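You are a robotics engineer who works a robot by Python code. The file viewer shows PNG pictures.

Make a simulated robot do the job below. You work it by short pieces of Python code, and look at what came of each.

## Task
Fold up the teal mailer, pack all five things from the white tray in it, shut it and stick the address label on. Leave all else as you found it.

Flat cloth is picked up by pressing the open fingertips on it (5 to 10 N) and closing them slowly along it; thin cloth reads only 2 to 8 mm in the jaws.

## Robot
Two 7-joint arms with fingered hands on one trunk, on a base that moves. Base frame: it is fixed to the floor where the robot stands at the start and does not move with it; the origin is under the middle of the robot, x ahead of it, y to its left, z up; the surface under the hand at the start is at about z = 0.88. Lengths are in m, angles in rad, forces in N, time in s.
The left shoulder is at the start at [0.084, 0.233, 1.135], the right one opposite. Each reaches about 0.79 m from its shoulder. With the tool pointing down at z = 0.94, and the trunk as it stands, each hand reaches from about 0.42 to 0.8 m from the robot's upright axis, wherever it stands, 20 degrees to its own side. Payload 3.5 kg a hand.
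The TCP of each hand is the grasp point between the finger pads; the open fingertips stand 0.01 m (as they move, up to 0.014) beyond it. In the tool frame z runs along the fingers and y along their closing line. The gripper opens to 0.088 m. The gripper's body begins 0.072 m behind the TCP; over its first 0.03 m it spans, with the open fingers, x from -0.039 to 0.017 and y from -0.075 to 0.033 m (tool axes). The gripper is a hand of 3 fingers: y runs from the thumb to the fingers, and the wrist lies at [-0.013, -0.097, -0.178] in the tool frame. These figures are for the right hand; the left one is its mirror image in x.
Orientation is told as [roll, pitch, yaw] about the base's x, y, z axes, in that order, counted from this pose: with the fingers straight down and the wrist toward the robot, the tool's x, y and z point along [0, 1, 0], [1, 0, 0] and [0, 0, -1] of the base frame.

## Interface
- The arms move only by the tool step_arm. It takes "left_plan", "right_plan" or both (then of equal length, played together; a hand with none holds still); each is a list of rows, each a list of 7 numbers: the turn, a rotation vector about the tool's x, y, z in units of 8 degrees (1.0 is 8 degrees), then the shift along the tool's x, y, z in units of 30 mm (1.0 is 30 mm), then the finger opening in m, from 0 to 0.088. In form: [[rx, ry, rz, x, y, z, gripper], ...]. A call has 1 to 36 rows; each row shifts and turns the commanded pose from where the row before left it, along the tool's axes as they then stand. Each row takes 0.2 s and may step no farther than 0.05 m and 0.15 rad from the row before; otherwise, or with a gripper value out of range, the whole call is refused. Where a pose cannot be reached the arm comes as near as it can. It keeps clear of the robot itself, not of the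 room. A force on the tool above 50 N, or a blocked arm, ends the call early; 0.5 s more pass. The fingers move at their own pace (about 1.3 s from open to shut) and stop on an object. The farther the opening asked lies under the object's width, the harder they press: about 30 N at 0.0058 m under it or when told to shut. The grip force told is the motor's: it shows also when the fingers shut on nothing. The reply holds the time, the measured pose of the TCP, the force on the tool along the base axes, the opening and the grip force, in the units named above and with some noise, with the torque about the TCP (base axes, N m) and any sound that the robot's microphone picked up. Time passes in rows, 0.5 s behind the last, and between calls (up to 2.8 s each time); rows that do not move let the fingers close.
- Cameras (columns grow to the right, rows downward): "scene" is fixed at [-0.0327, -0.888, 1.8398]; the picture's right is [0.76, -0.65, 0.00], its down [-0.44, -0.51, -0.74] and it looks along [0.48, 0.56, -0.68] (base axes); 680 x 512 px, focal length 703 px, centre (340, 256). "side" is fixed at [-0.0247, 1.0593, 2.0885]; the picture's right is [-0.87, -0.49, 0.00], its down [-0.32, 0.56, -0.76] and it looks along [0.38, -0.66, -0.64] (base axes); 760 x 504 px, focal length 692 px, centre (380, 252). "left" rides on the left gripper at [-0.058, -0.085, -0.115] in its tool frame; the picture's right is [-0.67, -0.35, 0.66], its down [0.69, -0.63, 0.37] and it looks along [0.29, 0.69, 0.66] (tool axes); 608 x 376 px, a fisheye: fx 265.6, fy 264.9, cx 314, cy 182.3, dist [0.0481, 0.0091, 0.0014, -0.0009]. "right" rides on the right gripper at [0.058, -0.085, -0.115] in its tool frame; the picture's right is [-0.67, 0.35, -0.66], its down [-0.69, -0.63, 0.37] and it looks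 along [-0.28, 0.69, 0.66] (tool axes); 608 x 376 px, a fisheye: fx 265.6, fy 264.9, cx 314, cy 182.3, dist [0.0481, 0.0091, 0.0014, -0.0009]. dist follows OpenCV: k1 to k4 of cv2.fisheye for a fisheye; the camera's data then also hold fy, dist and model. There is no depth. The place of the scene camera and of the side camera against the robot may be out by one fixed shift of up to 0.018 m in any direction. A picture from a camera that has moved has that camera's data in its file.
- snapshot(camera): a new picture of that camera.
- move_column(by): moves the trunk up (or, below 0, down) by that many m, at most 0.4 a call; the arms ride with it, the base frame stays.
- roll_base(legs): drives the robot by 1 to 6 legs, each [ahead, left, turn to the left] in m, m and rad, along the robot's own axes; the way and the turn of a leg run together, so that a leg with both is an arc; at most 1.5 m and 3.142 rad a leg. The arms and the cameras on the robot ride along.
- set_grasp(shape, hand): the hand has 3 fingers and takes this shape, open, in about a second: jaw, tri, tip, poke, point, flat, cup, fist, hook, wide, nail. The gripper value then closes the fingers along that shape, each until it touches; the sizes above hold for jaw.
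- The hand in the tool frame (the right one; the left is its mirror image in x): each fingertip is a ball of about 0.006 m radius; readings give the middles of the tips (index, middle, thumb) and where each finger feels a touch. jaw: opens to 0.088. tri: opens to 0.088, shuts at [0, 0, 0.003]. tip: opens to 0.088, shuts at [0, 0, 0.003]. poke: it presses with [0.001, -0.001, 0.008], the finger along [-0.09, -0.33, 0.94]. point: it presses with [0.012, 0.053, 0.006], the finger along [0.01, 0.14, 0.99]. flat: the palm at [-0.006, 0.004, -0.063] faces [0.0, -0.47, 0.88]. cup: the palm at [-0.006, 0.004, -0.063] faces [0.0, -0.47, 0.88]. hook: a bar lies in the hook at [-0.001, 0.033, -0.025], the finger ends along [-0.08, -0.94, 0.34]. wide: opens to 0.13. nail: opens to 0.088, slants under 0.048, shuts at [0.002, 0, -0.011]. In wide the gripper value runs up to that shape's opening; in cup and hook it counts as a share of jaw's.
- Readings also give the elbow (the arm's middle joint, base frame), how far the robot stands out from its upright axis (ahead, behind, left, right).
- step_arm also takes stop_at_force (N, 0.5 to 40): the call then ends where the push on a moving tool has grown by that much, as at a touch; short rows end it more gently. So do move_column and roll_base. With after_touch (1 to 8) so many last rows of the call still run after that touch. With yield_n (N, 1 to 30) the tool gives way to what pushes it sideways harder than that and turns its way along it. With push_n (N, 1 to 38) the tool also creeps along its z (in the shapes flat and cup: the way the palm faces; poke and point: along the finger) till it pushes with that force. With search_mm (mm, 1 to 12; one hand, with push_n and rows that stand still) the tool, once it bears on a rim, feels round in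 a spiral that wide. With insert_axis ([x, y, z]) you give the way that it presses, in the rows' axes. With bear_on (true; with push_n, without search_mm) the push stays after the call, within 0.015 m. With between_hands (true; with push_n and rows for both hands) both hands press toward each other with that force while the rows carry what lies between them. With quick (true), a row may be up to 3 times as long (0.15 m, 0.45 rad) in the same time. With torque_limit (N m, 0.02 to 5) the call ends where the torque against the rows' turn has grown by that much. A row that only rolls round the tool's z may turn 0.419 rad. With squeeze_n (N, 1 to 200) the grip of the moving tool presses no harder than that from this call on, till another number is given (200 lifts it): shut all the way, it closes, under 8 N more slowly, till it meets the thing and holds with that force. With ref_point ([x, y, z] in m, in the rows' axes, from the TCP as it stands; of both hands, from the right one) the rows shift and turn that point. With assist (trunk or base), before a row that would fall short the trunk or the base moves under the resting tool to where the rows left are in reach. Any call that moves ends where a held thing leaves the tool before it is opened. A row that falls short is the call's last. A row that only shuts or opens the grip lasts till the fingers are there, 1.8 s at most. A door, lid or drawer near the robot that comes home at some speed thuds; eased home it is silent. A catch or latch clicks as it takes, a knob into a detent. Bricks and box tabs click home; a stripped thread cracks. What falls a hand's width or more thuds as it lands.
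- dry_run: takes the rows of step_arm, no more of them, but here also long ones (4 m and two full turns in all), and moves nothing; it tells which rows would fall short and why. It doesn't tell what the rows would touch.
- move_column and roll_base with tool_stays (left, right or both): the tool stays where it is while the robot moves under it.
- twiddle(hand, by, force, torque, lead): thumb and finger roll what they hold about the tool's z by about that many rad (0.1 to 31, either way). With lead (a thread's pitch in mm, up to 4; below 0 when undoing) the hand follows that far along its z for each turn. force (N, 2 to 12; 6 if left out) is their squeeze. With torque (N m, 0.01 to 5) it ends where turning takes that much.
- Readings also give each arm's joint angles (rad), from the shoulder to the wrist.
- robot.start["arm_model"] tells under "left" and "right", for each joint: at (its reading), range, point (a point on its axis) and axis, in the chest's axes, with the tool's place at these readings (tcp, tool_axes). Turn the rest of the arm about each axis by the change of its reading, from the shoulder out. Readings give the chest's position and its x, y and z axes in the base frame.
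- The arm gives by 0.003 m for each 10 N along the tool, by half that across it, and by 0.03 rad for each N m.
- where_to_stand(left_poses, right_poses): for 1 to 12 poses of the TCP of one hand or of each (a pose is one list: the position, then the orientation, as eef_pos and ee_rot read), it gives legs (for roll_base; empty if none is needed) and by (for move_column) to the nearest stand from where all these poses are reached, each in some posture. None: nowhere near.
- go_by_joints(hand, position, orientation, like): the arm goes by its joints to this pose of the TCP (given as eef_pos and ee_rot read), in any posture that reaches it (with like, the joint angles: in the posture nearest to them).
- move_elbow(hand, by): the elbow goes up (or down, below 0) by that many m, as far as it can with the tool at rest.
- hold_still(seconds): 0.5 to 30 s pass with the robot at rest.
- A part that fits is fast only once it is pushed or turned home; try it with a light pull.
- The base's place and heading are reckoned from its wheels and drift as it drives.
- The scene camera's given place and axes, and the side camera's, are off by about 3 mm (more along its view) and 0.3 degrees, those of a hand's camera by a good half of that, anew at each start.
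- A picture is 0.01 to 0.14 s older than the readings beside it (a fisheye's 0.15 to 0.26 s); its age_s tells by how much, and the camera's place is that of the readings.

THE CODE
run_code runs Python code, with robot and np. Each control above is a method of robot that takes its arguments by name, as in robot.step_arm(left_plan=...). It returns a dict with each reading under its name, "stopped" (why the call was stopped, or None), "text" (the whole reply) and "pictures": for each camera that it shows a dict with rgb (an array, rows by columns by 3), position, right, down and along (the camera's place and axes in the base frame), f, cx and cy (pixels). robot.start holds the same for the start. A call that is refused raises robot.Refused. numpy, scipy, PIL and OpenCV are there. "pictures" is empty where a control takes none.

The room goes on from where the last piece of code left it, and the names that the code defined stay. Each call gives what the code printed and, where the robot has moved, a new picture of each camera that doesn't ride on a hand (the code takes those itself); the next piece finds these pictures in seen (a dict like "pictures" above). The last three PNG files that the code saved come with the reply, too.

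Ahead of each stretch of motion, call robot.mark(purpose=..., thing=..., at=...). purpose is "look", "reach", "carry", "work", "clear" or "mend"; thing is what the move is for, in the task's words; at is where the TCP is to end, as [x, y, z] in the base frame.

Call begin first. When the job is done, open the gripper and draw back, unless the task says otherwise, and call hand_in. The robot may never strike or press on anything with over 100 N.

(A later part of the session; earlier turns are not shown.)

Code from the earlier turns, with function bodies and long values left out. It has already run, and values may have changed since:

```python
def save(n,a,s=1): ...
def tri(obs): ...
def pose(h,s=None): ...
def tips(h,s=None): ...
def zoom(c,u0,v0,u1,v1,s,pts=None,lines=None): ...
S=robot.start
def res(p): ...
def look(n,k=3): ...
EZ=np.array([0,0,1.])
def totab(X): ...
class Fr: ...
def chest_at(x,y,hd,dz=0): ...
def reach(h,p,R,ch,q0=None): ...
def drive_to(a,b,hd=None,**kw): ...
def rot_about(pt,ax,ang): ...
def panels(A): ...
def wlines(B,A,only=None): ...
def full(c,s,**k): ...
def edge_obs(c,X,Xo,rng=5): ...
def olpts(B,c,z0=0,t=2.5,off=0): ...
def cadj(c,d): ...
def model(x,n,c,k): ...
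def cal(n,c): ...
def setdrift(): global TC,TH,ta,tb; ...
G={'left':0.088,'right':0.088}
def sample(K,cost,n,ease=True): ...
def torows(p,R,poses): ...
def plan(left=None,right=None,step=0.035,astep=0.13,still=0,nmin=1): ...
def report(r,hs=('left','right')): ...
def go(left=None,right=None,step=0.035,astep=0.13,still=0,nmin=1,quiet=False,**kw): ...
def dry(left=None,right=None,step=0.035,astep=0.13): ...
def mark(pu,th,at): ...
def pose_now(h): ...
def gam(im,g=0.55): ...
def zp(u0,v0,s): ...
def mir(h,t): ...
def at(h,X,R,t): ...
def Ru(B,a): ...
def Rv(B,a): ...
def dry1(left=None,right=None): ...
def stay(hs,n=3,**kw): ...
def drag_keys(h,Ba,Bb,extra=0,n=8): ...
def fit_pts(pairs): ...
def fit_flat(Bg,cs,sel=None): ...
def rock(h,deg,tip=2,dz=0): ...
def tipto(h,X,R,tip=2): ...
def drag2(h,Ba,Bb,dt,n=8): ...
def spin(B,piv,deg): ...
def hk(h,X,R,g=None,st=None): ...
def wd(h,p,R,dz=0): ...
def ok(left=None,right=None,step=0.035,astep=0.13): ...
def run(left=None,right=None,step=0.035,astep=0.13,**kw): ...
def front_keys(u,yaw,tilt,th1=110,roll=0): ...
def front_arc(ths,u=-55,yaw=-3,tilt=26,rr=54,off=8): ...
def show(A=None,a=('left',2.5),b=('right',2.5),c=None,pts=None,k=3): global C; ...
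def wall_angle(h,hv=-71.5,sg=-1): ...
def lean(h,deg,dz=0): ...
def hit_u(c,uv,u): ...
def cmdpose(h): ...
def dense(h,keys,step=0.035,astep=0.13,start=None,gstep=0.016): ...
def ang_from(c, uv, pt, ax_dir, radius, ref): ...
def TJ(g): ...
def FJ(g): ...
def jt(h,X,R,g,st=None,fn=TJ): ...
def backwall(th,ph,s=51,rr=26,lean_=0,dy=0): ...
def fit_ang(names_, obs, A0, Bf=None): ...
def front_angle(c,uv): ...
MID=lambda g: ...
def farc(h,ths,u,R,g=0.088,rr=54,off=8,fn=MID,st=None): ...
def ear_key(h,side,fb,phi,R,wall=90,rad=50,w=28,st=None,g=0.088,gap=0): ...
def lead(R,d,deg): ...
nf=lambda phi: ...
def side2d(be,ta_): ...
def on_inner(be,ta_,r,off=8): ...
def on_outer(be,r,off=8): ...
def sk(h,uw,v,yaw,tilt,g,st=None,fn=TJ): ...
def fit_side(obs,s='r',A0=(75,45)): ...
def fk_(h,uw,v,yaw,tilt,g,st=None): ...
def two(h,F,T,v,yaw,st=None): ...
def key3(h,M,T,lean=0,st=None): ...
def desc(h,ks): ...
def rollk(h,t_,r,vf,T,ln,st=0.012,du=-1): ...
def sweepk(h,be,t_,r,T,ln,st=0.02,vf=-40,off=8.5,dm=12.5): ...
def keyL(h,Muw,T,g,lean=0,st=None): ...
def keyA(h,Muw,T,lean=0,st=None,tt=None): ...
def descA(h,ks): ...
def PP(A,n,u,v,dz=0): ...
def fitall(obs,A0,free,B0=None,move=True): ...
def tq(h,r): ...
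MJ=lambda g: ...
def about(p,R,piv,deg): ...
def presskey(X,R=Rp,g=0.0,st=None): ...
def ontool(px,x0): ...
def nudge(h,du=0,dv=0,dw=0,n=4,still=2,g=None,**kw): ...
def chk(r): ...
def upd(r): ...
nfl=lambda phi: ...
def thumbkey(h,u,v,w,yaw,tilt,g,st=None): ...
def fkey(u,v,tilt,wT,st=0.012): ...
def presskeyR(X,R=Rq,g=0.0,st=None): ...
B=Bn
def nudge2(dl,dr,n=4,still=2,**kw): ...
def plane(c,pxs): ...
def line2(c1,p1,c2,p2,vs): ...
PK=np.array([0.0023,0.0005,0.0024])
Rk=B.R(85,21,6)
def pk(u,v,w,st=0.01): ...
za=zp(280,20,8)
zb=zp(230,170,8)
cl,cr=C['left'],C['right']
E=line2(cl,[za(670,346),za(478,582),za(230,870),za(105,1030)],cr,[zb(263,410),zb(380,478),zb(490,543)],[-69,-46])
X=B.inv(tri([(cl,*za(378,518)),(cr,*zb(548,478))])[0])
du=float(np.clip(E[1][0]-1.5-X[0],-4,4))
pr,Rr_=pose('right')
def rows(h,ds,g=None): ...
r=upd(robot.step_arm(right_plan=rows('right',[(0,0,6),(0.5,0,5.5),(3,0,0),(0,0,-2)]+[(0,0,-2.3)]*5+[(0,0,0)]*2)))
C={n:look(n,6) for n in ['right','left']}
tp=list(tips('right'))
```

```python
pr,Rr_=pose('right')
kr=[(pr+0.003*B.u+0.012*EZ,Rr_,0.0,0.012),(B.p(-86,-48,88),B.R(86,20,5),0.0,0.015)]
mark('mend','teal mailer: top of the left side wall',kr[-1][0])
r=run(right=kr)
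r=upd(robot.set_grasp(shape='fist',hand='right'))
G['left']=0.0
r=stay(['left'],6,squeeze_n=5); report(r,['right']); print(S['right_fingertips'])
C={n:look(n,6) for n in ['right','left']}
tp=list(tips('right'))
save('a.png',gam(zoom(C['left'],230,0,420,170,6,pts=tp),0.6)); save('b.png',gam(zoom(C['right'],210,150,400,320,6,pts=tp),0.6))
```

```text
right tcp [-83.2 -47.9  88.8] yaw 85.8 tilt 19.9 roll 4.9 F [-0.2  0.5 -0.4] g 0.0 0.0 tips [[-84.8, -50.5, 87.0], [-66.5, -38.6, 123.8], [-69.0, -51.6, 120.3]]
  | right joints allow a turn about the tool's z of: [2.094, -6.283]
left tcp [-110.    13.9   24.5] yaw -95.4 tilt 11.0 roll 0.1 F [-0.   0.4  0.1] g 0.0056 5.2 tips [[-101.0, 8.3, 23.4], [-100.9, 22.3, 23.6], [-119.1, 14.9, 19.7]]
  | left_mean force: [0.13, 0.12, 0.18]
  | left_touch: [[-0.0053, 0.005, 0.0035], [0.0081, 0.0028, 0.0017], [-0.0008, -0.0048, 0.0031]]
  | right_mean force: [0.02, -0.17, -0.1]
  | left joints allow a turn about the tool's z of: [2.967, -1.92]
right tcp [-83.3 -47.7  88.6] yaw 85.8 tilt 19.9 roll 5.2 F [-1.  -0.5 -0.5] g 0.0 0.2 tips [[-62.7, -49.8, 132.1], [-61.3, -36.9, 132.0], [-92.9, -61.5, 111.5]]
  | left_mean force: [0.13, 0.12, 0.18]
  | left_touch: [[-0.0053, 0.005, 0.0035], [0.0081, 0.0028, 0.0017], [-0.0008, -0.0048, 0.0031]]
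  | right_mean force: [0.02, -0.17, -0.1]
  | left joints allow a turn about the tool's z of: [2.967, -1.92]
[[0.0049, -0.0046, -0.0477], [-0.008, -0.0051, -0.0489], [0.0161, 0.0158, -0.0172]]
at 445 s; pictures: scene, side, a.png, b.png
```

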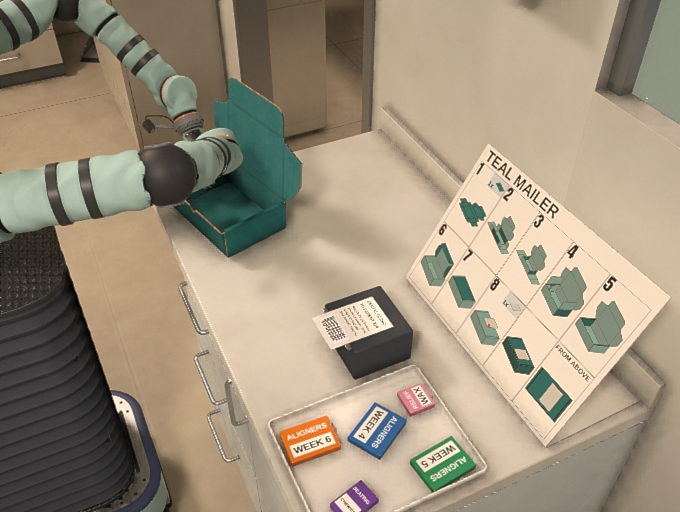

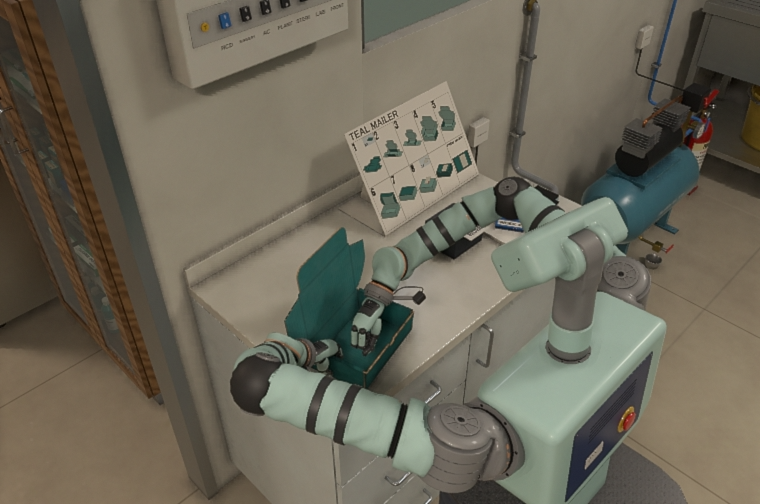

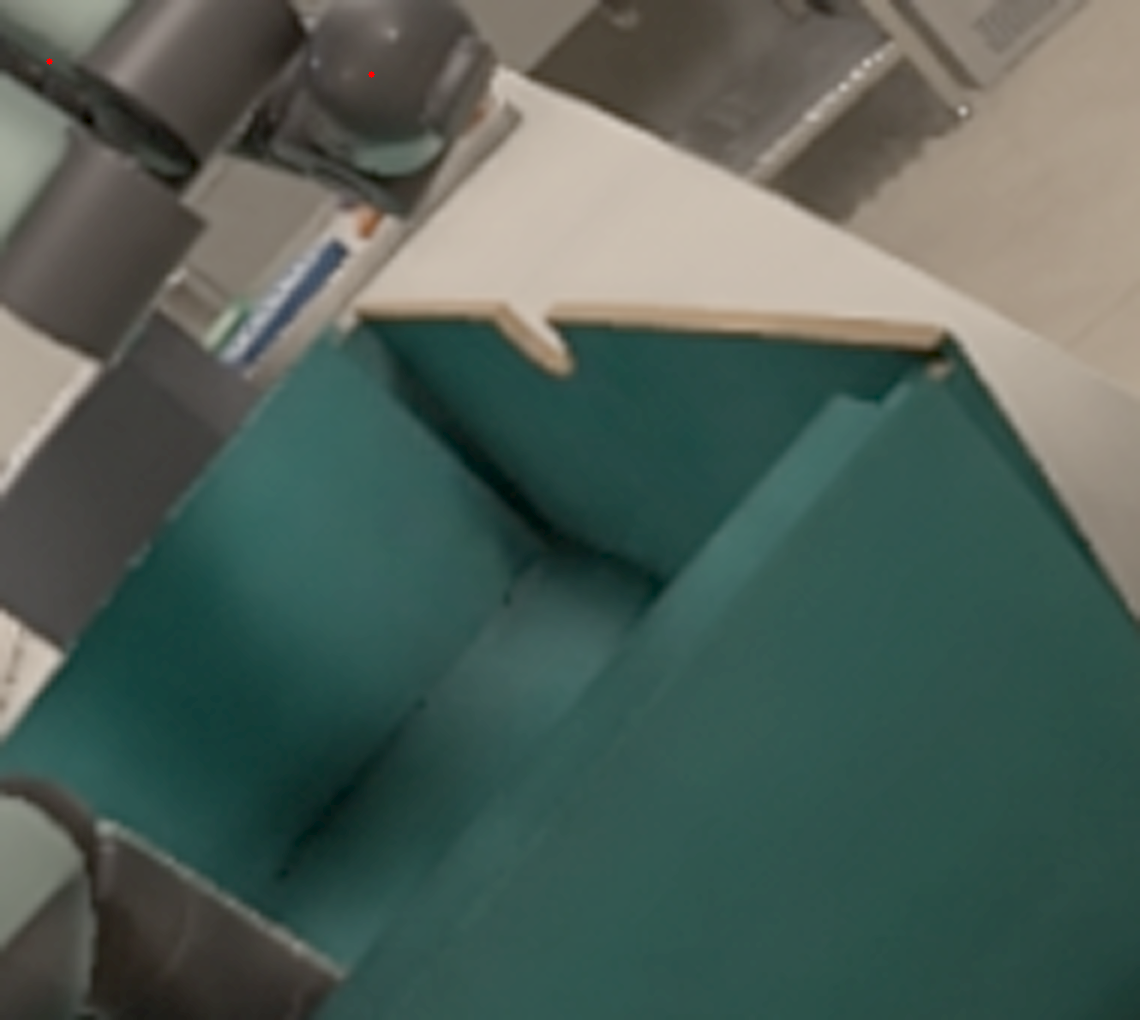

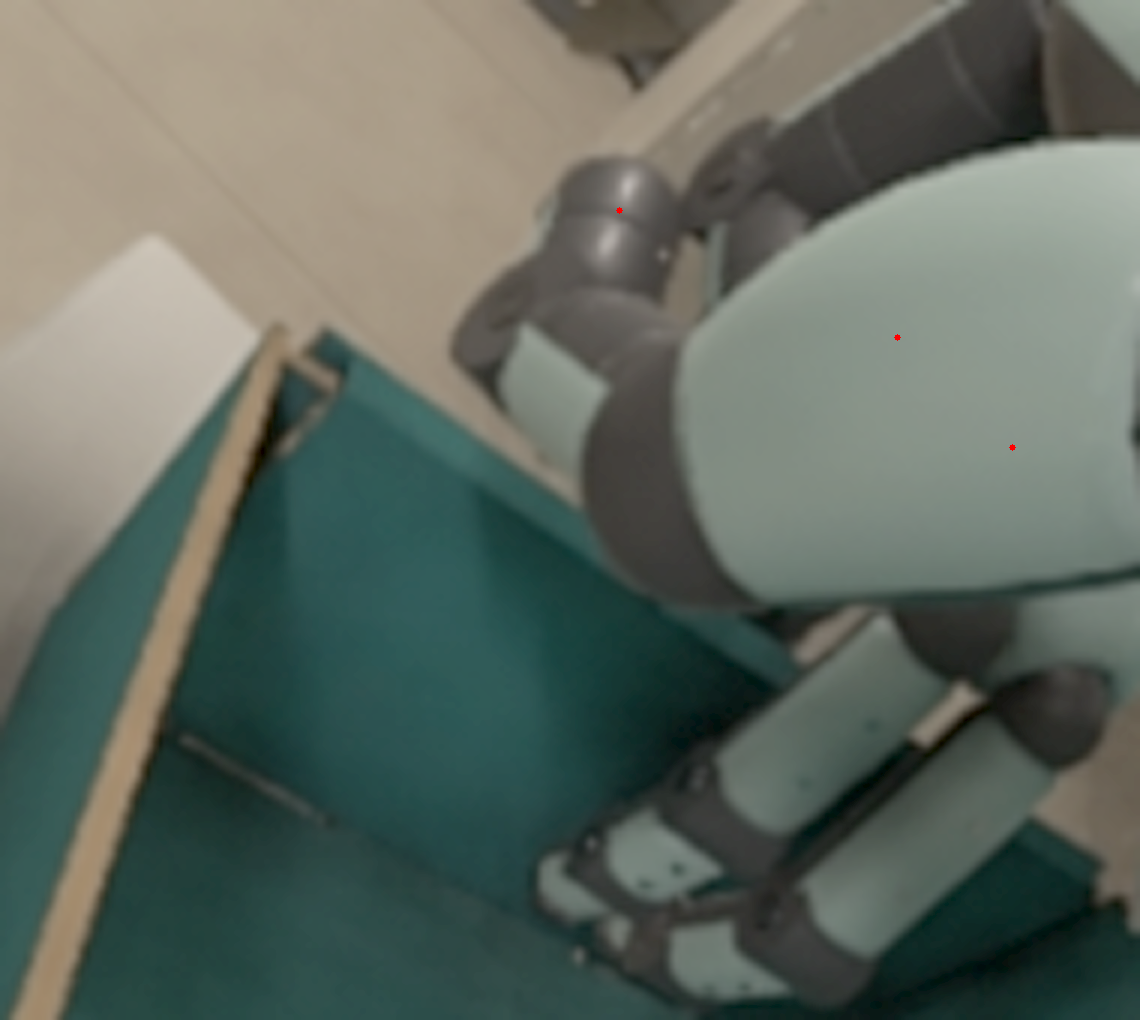

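```python
za=zp(230,0,6); zb=zp(210,150,6); cl,cr=C['left'],C['right']
E=line2(cl,[za(838,396),za(662,590),za(535,750),za(345,968)],cr,[zb(347,392),zb(478,485),zb(590,562),zb(770,688)],[-69,-52]); print(E)
print('outer',line2(cl,[za(905,395),za(730,610),za(560,815),za(400,1000)],cr,[zb(326,329),zb(450,420),zb(570,505)],[-69,-52]))
Rk=B.R(87,18,4); FK=np.array([0.016,0.005,-0.010])
def fkx(u,v,w,st=0.01): return (B.p(u,v,w)-Rk@FK,Rk,0.0,st)
ue=E[1][0]-1
ks=[fkx(ue,-54,82,0.015),fkx(ue,-54,64,0.004)]
mark('work','teal mailer: press the left wall top down',ks[-1][0])
r=run(right=ks,still=2); report(r,['left']); print(tq('right',r),S['right_fingertips'])
C={n:look(n,6) for n in ['right','left']}
tp=list(tips('right'))
save('a.png',gam(zoom(C['left'],230,0,420,170,6,pts=tp),0.6)); save('b.png',gam(zoom(C['right'],210,150,400,320,6,pts=tp),0.6))
```

```text
[array([-102.7,  -69. ,   69.1]), array([-102.9,  -52. ,   69.1])]
outer [array([-110.7,  -69. ,   68.4]), array([-111.2,  -52. ,   68.2])]
right tcp [-105.3  -40.5   53.5] yaw 87.1 tilt 18.0 roll 4.0 F [ 1.7 -0.6  9.2] g 0.0 0.0 tips [[-86.2, -43.0, 97.7], [-85.0, -30.1, 97.8], [-117.1, -55.2, 77.7]]
  | left_mean force: [1.12, 0.69, -0.06]
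  | left_touch: [[-0.0046, 0.005, 0.0035], [0.008, 0.0025, 0.0023], [-0.0001, -0.0056, 0.0028]]
  | right_mean force: [-0.35, -2.02, 7.67]
  | right_touch: [-, -, [0.0165, 0.0053, -0.0124]]
  | right joints allow a turn about the tool's z of: [2.094, -1.571]
left tcp [-110.    13.6   24.5] yaw -95.4 tilt 11.0 roll 0.1 F [-0.5  0.7  0.4] g 0.0055 5.4 tips [[-101.0, 8.0, 23.4], [-100.9, 22.0, 23.6], [-119.0, 14.6, 19.7]]
  | left_mean force: [1.12, 0.69, -0.06]
  | left_touch: [[-0.0046, 0.005, 0.0035], [0.008, 0.0025, 0.0023], [-0.0001, -0.0056, 0.0028]]
  | right_mean force: [-0.35, -2.02, 7.67]
  | right_touch: [-, -, [0.0165, 0.0053, -0.0124]]
  | right joints allow a turn about the tool's z of: [2.094, -1.571]
(array([ 2. , -0.2,  7.7]), array([-0.12,  0.04,  0.02])) [[0.0049, -0.0046, -0.0477], [-0.008, -0.0051, -0.0489], [0.0166, 0.018, -0.0185]]
at 448 s; pictures: scene, side, a.png, b.png
```

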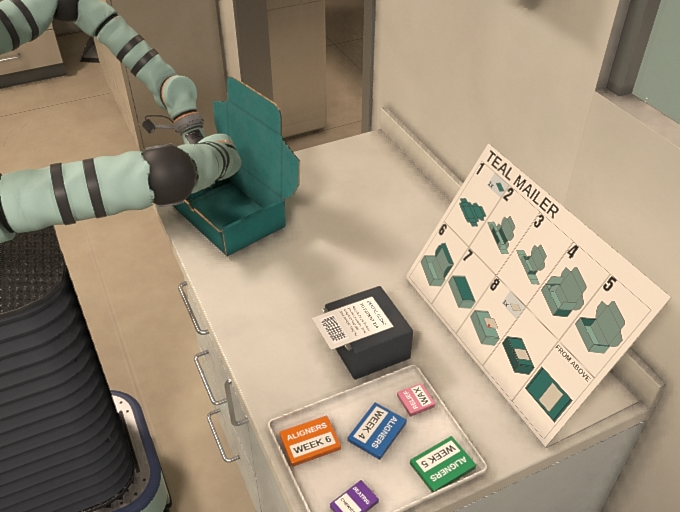

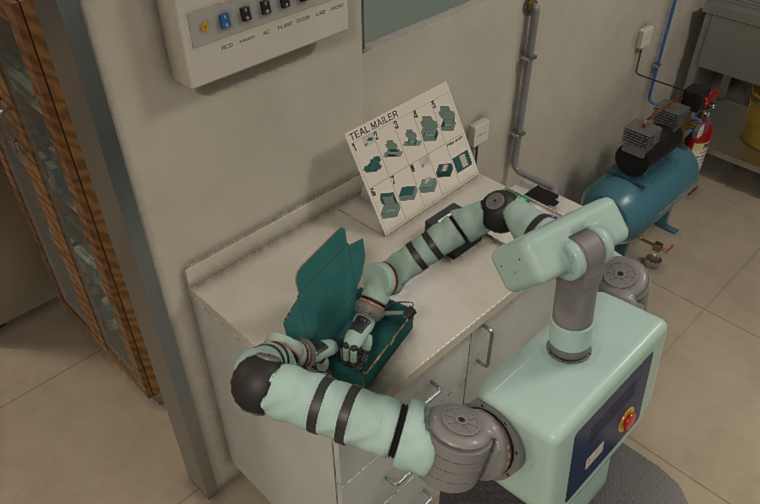

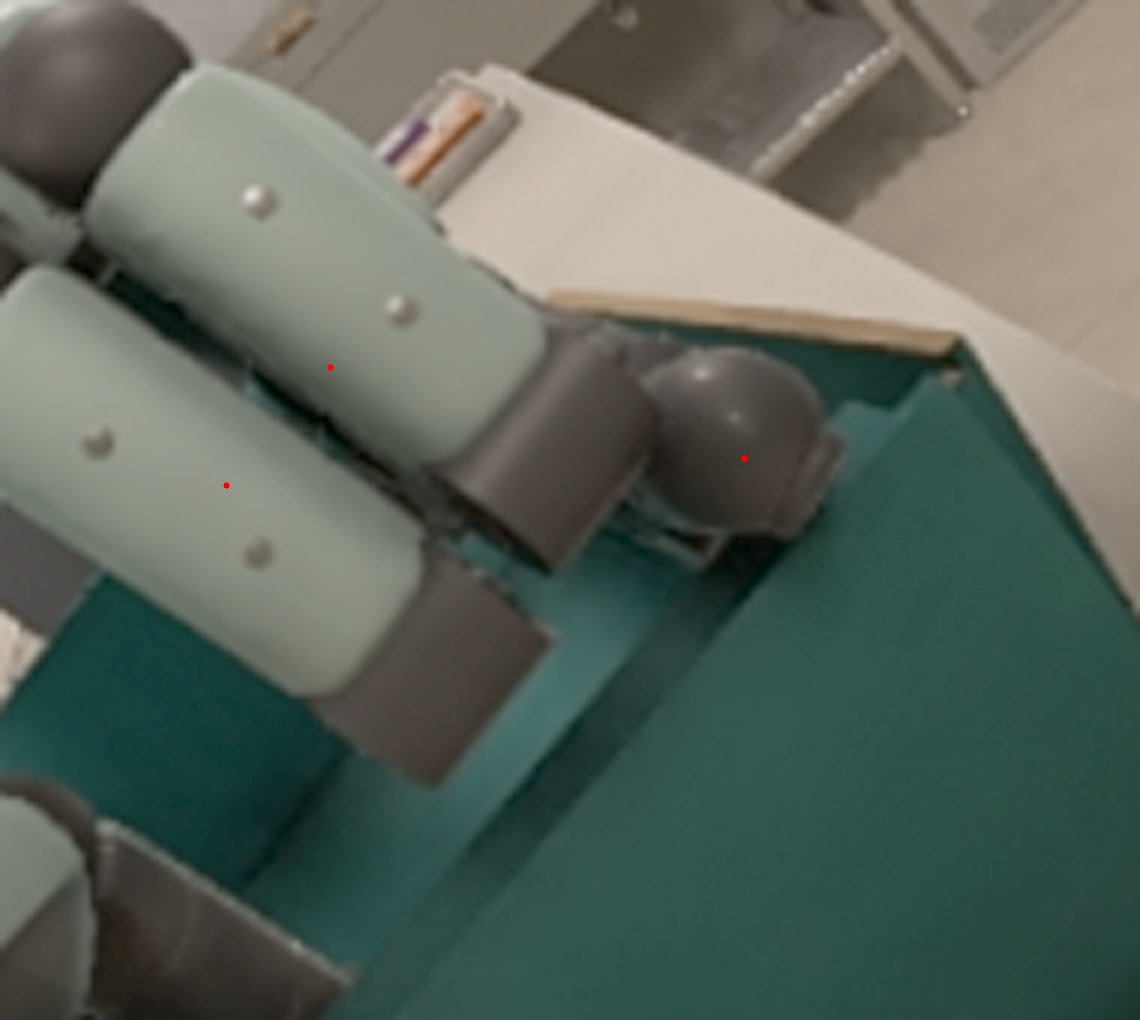

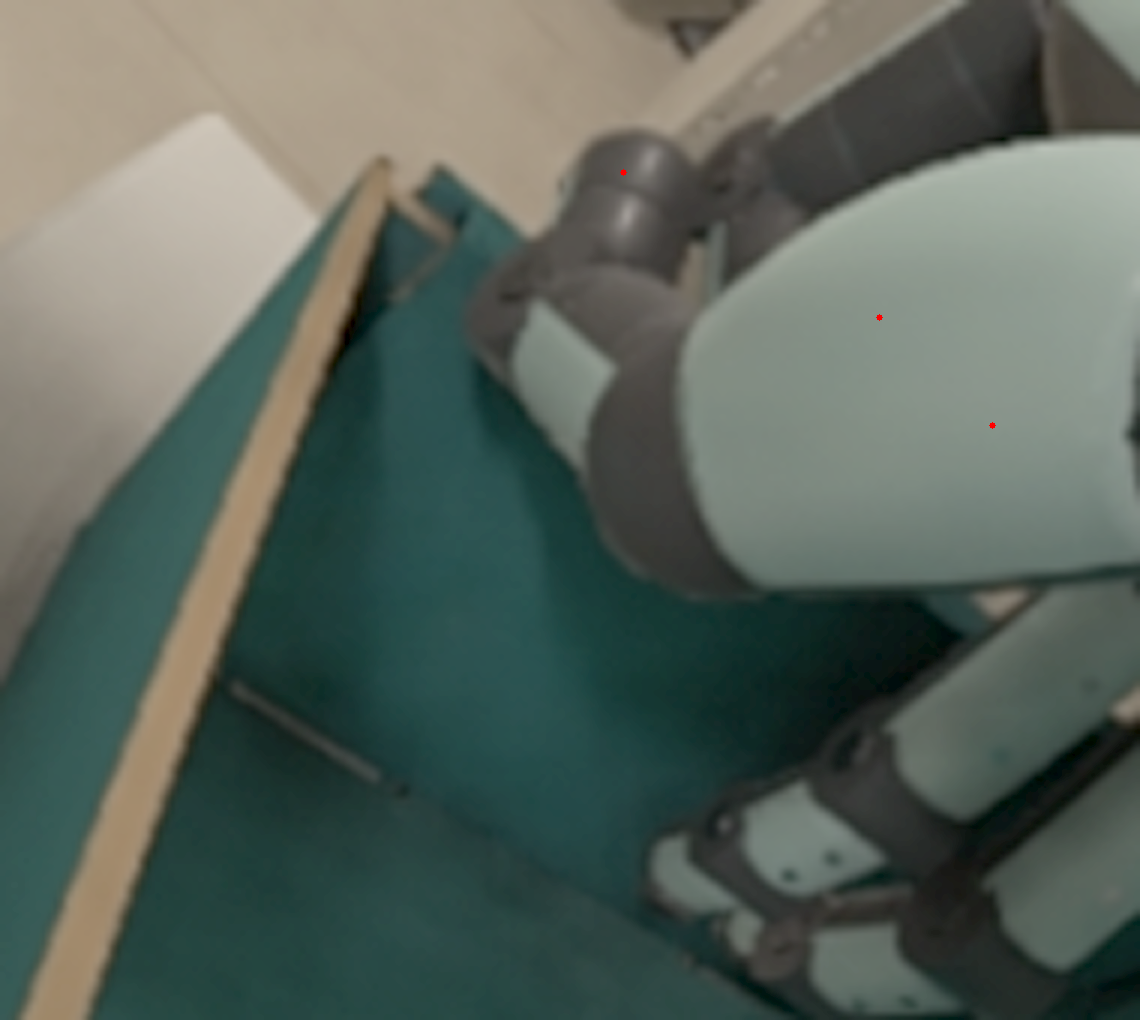

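```python
pr,_=pose('right'); mark('work','teal mailer: press the left wall top down',pr-0.005*EZ)
r=nudge('right',3,0,-13,n=6); print(S['right_fingertips'])
pr,Rr_=pose('right'); print('touch',[B.inv(pr+Rr_@np.array(t)).round(1) for t in S.get('right_touch',[]) if t])
C={n:look(n,6) for n in ['right','left']}
tp=list(tips('right'))
save('a.png',gam(zoom(C['left'],230,0,420,170,6,pts=tp),0.6)); save('b.png',gam(zoom(C['right'],210,150,400,320,6,pts=tp),0.6))
```

```text
left tcp [-109.6   14.6   24.4] yaw -95.4 tilt 11.0 roll 0.1 F [-0.4  2.5 -0.6] g 0.0054 4.7 tips [[-100.6, 9.0, 23.3], [-100.6, 23.0, 23.5], [-118.7, 15.6, 19.6]]
right tcp [-102.4  -40.    48.9] yaw 87.0 tilt 18.5 roll 4.4 F [ 2.6 -0.4 28.9] g 0.0 0.1 tips [[-82.8, -42.5, 94.7], [-81.7, -29.3, 92.9], [-114.5, -53.8, 76.3]]
  | left_mean force: [2.57, -0.02, -0.23]
  | left_touch: [[-0.0042, 0.0046, 0.0028], [0.0077, 0.0025, 0.0016], [0.0019, -0.0063, 0.0021]]
  | right_mean force: [0.01, -1.66, 28.98]
  | right_touch: [-, -, [0.0152, 0.0103, -0.0159]]
  | right joints allow a turn about the tool's z of: [2.967, -1.396]
(array([-0.1,  2.6, -0.2]), array([-0.02,  0.03,  0.05])) (array([ 1.7,  0.1, 29. ]), array([-0.42,  0.18,  0.03]))
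[[0.0053, -0.0042, -0.0494], [-0.008, -0.0051, -0.0489], [0.0161, 0.0195, -0.0212]]
touch [array([-107.5,  -53.7,   68.3])]
at 450 s; pictures: scene, side, a.png, b.png
```

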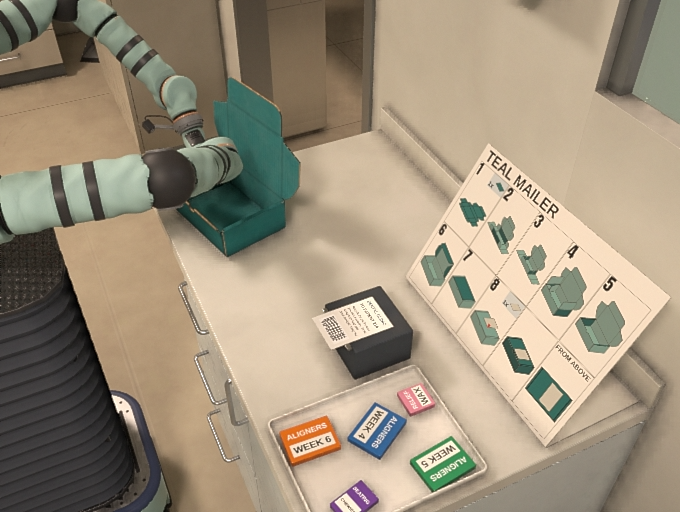

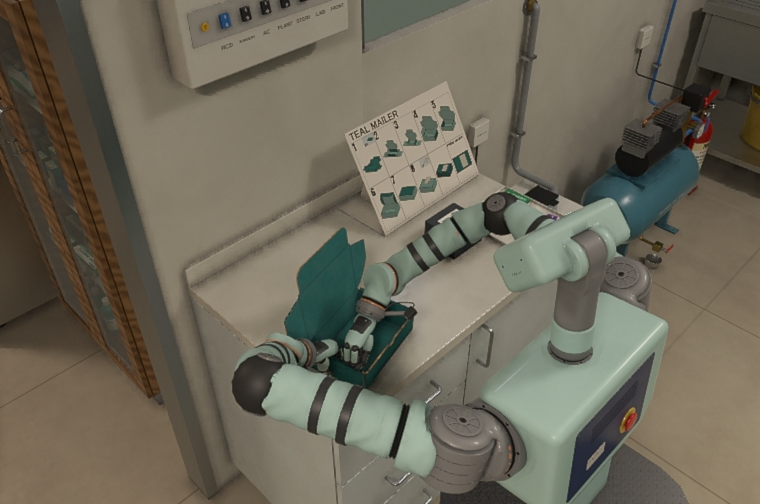

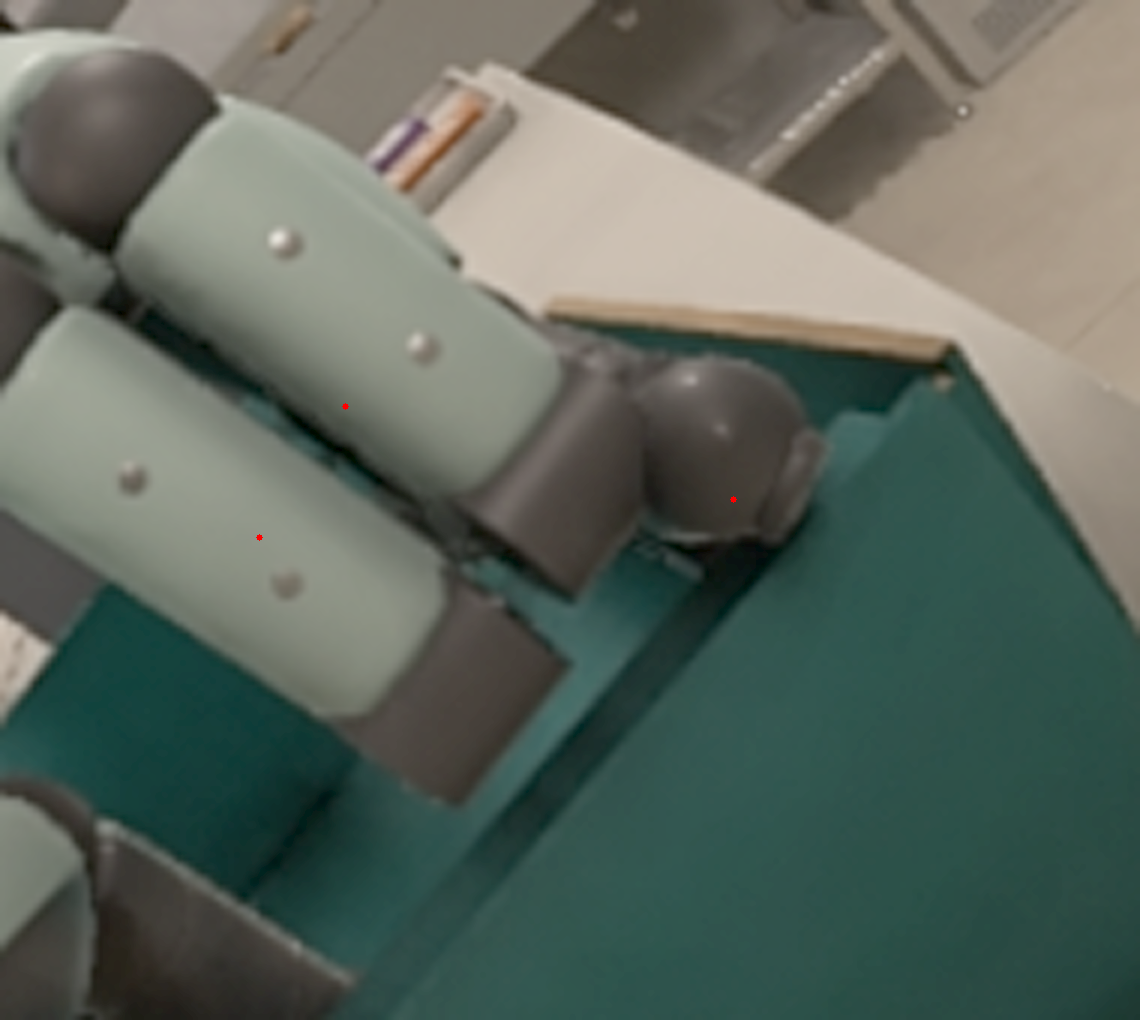

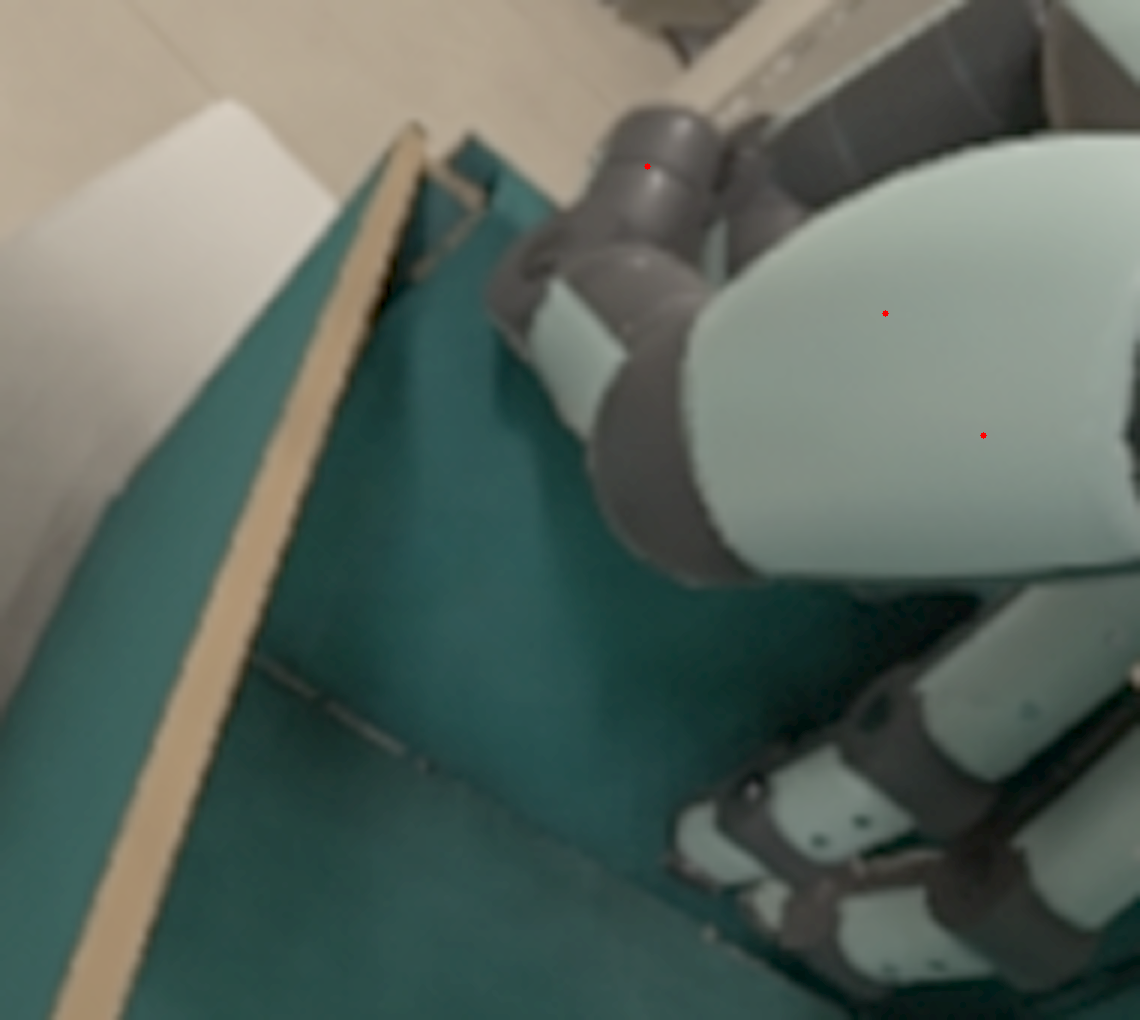

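```python
pr,_=pose('right'); mark('work','teal mailer: press the left wall top down',pr+0.005*B.u)
r=nudge('right',9,0,-2,n=6); print(S['right_fingertips'])
pr,Rr_=pose('right'); print('touch',[B.inv(pr+Rr_@np.array(t)).round(1) for t in S.get('right_touch',[]) if t])
r=upd(robot.hold_still(seconds=0.5))
C={n:look(n,6) for n in ['right','left']}
tp=list(tips('right'))
save('a.png',gam(zoom(C['left'],230,0,420,170,6,pts=tp),0.6)); save('b.png',gam(zoom(C['right'],210,150,400,320,6,pts=tp),0.6))
```

```text
left tcp [-109.8   14.5   24.5] yaw -95.4 tilt 11.1 roll 0.2 F [ 1.2  2.9 -0.1] g 0.0053 4.7 tips [[-100.5, 9.1, 22.5], [-100.8, 22.9, 23.6], [-118.9, 15.5, 19.7]]
right tcp [-95.  -39.2  48.6] yaw 86.7 tilt 18.6 roll 4.5 F [-5.  -1.7 34.3] g 0.0 0.0 tips [[-75.2, -42.5, 92.2], [-74.2, -28.5, 92.6], [-106.7, -52.7, 74.1]]
  | left_mean force: [2.62, -1.96, -0.47]
  | left_touch: [[-0.0049, 0.0054, 0.0031], [0.0072, 0.0034, 0.002], [0.0008, -0.004, 0.0027]]
  | right_mean force: [-1.49, 4.84, 33.64]
  | right_touch: [-, -, [0.0148, 0.014, -0.0148]]
  | right joints allow a turn about the tool's z of: [3.142, -6.283]
(array([ 1.8,  2.7, -0.5]), array([ 0.01, -0.01,  0.01])) (array([-4.7, -1.8, 33.6]), array([-0.42,  0.24, -0.04]))
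[[0.0059, -0.005, -0.0474], [-0.008, -0.0051, -0.0489], [0.0158, 0.0184, -0.0195]]
touch [array([-104. ,  -52.3,   68.1])]
at 452 s; pictures: scene, side, a.png, b.png
```

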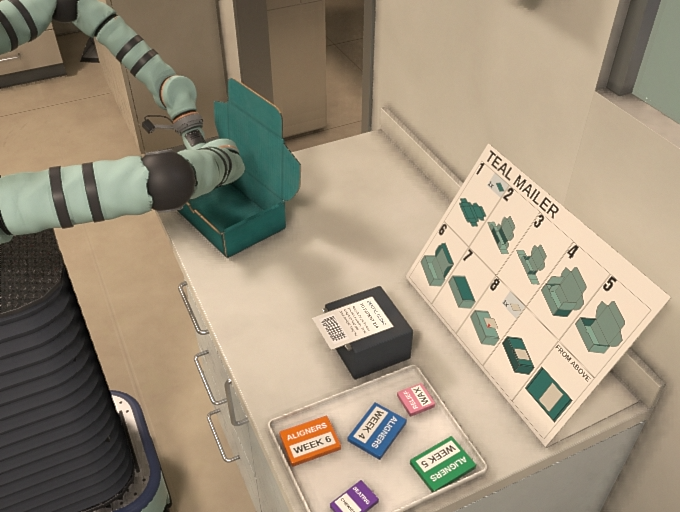

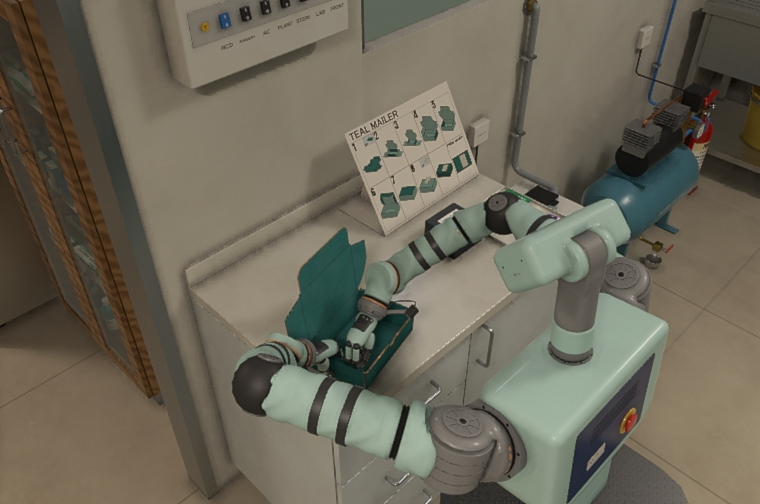

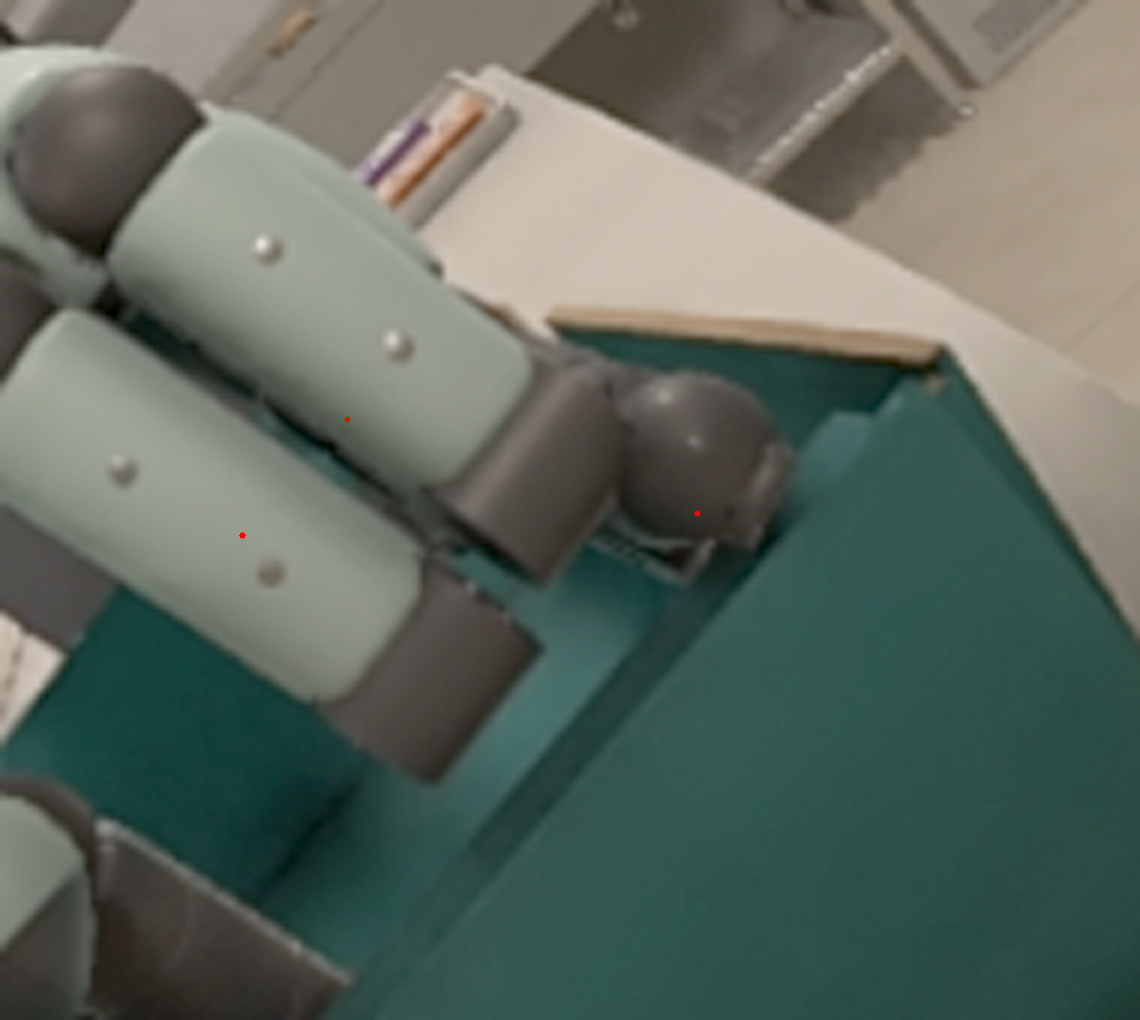

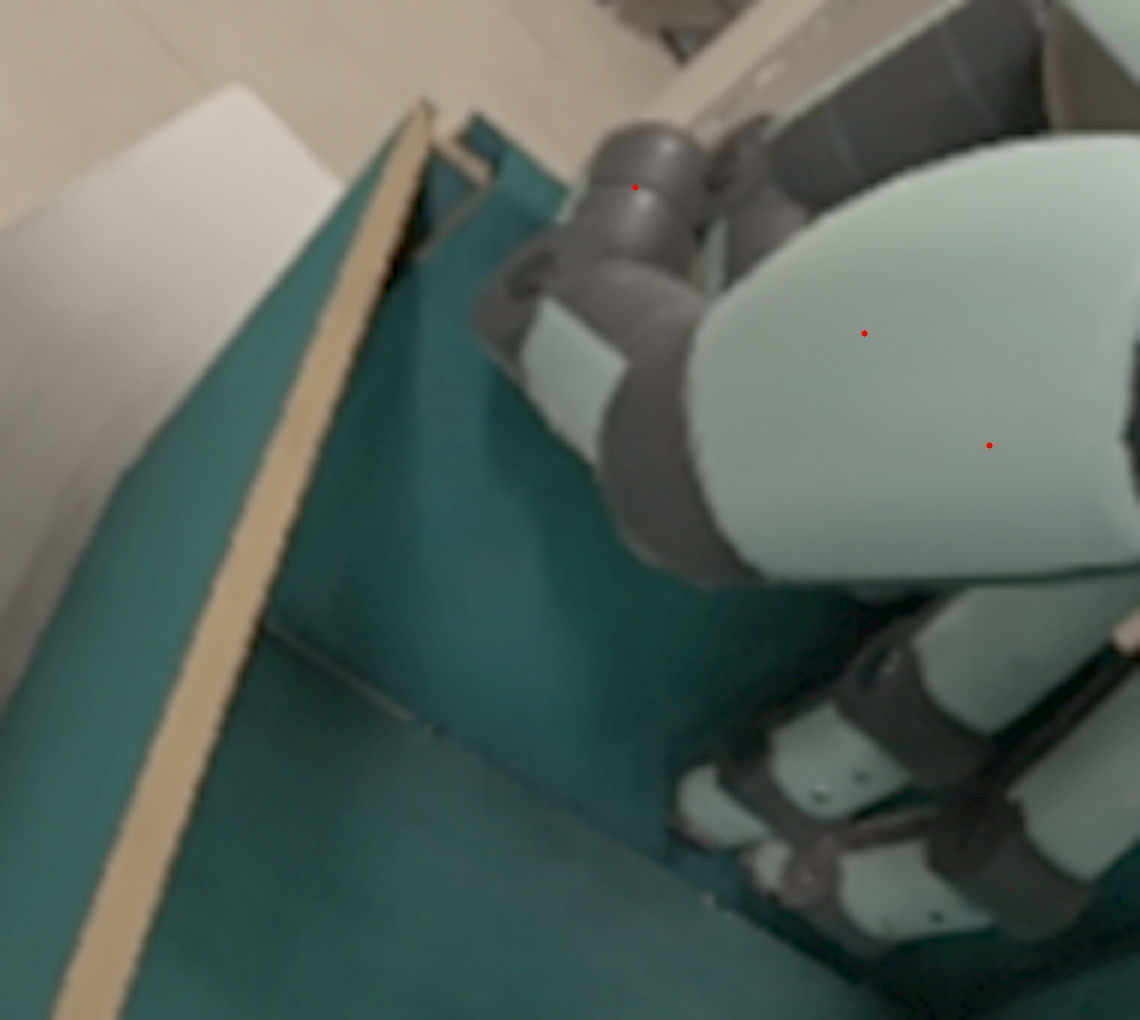

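```python
C={n:look(n,14) for n in ['right','left']}
save('a.png',gam(zoom(C['left'],355,50,400,90,24),0.6)); save('b.png',gam(zoom(C['right'],272,162,312,198,26),0.6)); save('c.png',gam(zoom(C['right'],248,245,298,285,22),0.5))
```

```text
at 452 s; pictures: a.png, b.png, c.png
```

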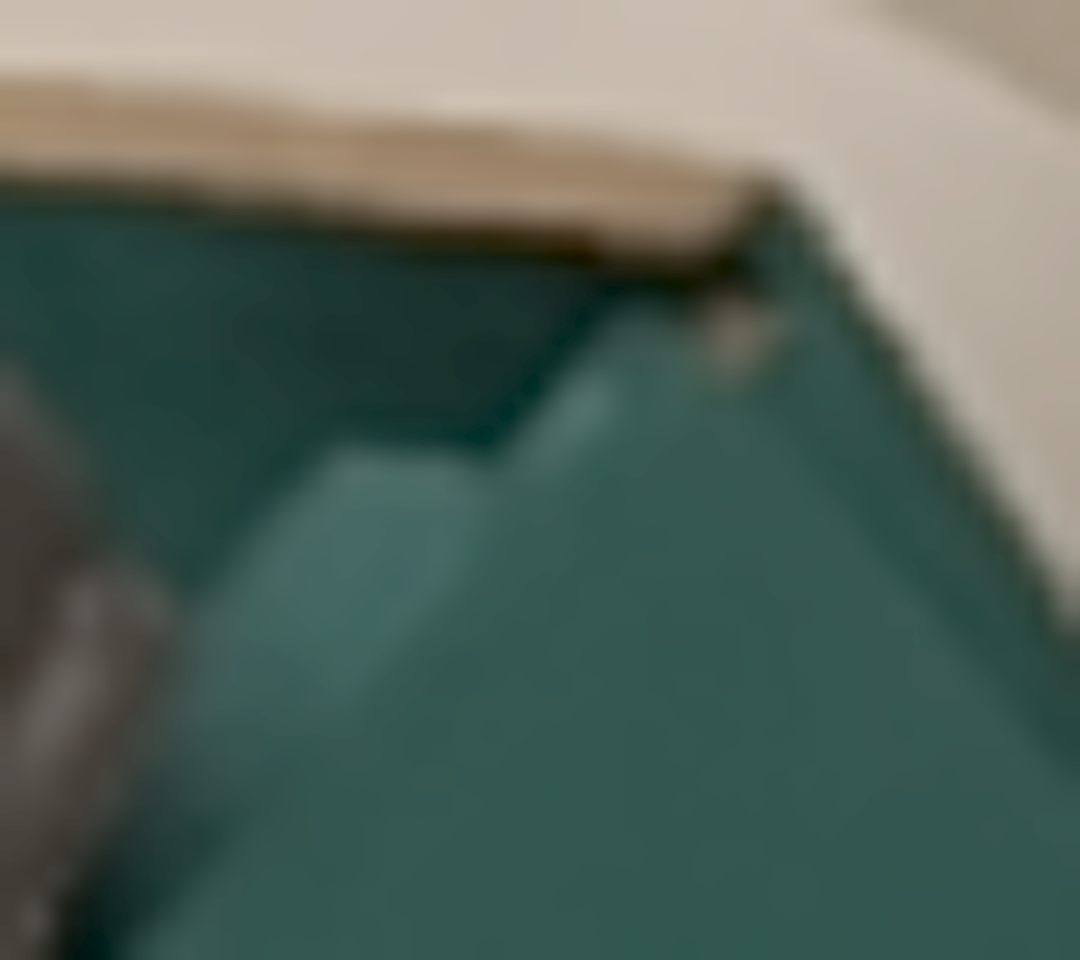

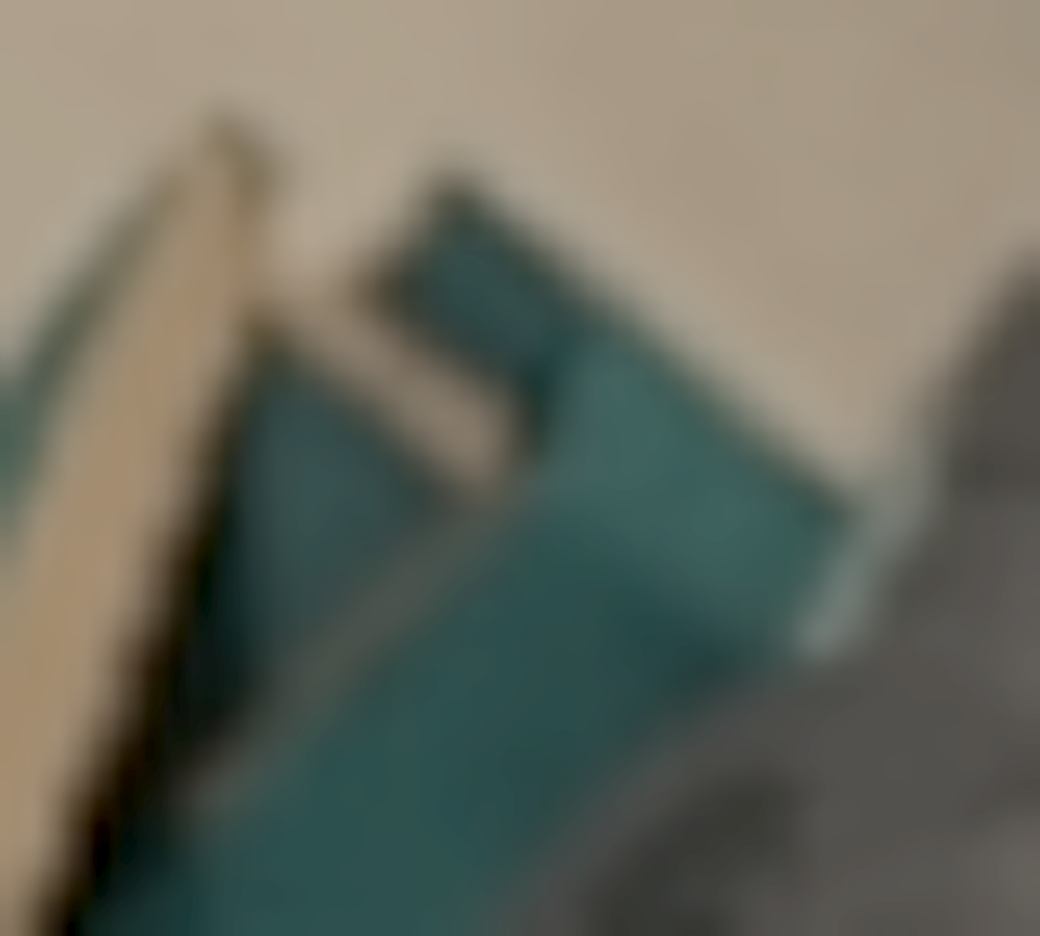

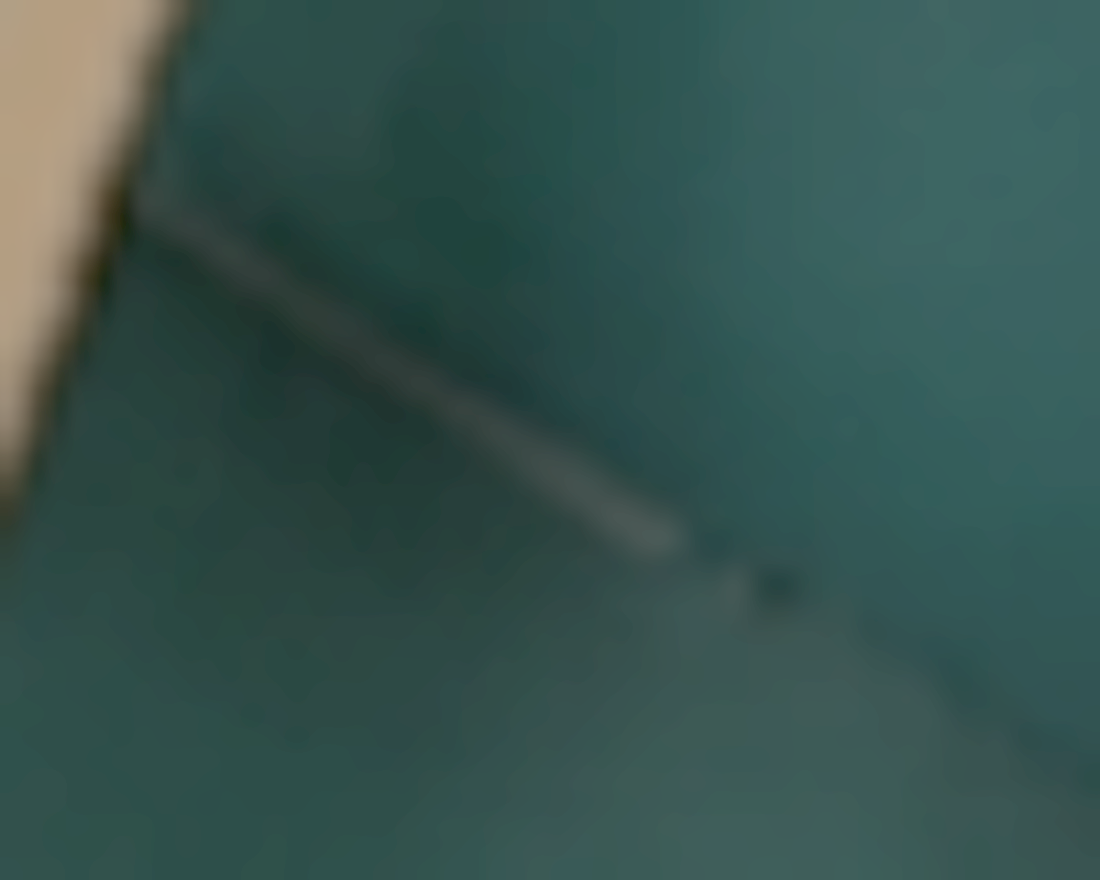

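```python
za=zp(355,50,24); zb=zp(272,162,26); cl,cr=C['left'],C['right']
print('inner',line2(cl,[za(335,450),za(180,600)],cr,[zb(540,490),zb(735,630)],[-66]))
print('outer',line2(cl,[za(600,430),za(370,695),za(130,930)],cr,[zb(452,170),zb(850,510)],[-66]))
print(B.inv(tri([(cl,*za(335,450)),(cr,*zb(540,490))])[0]),B.inv(tri([(cl,*za(660,320)),(cr,*zb(452,175))])[0]))
```

```text
inner [array([-100.1,  -66. ,   68.5])]
outer [array([-108.8,  -66. ,   68.6])]
[-100.492   -65.5466   68.7552] [-108.6142  -69.9068   69.0541]
at 452 s; pictures: none, as the robot has not moved
```

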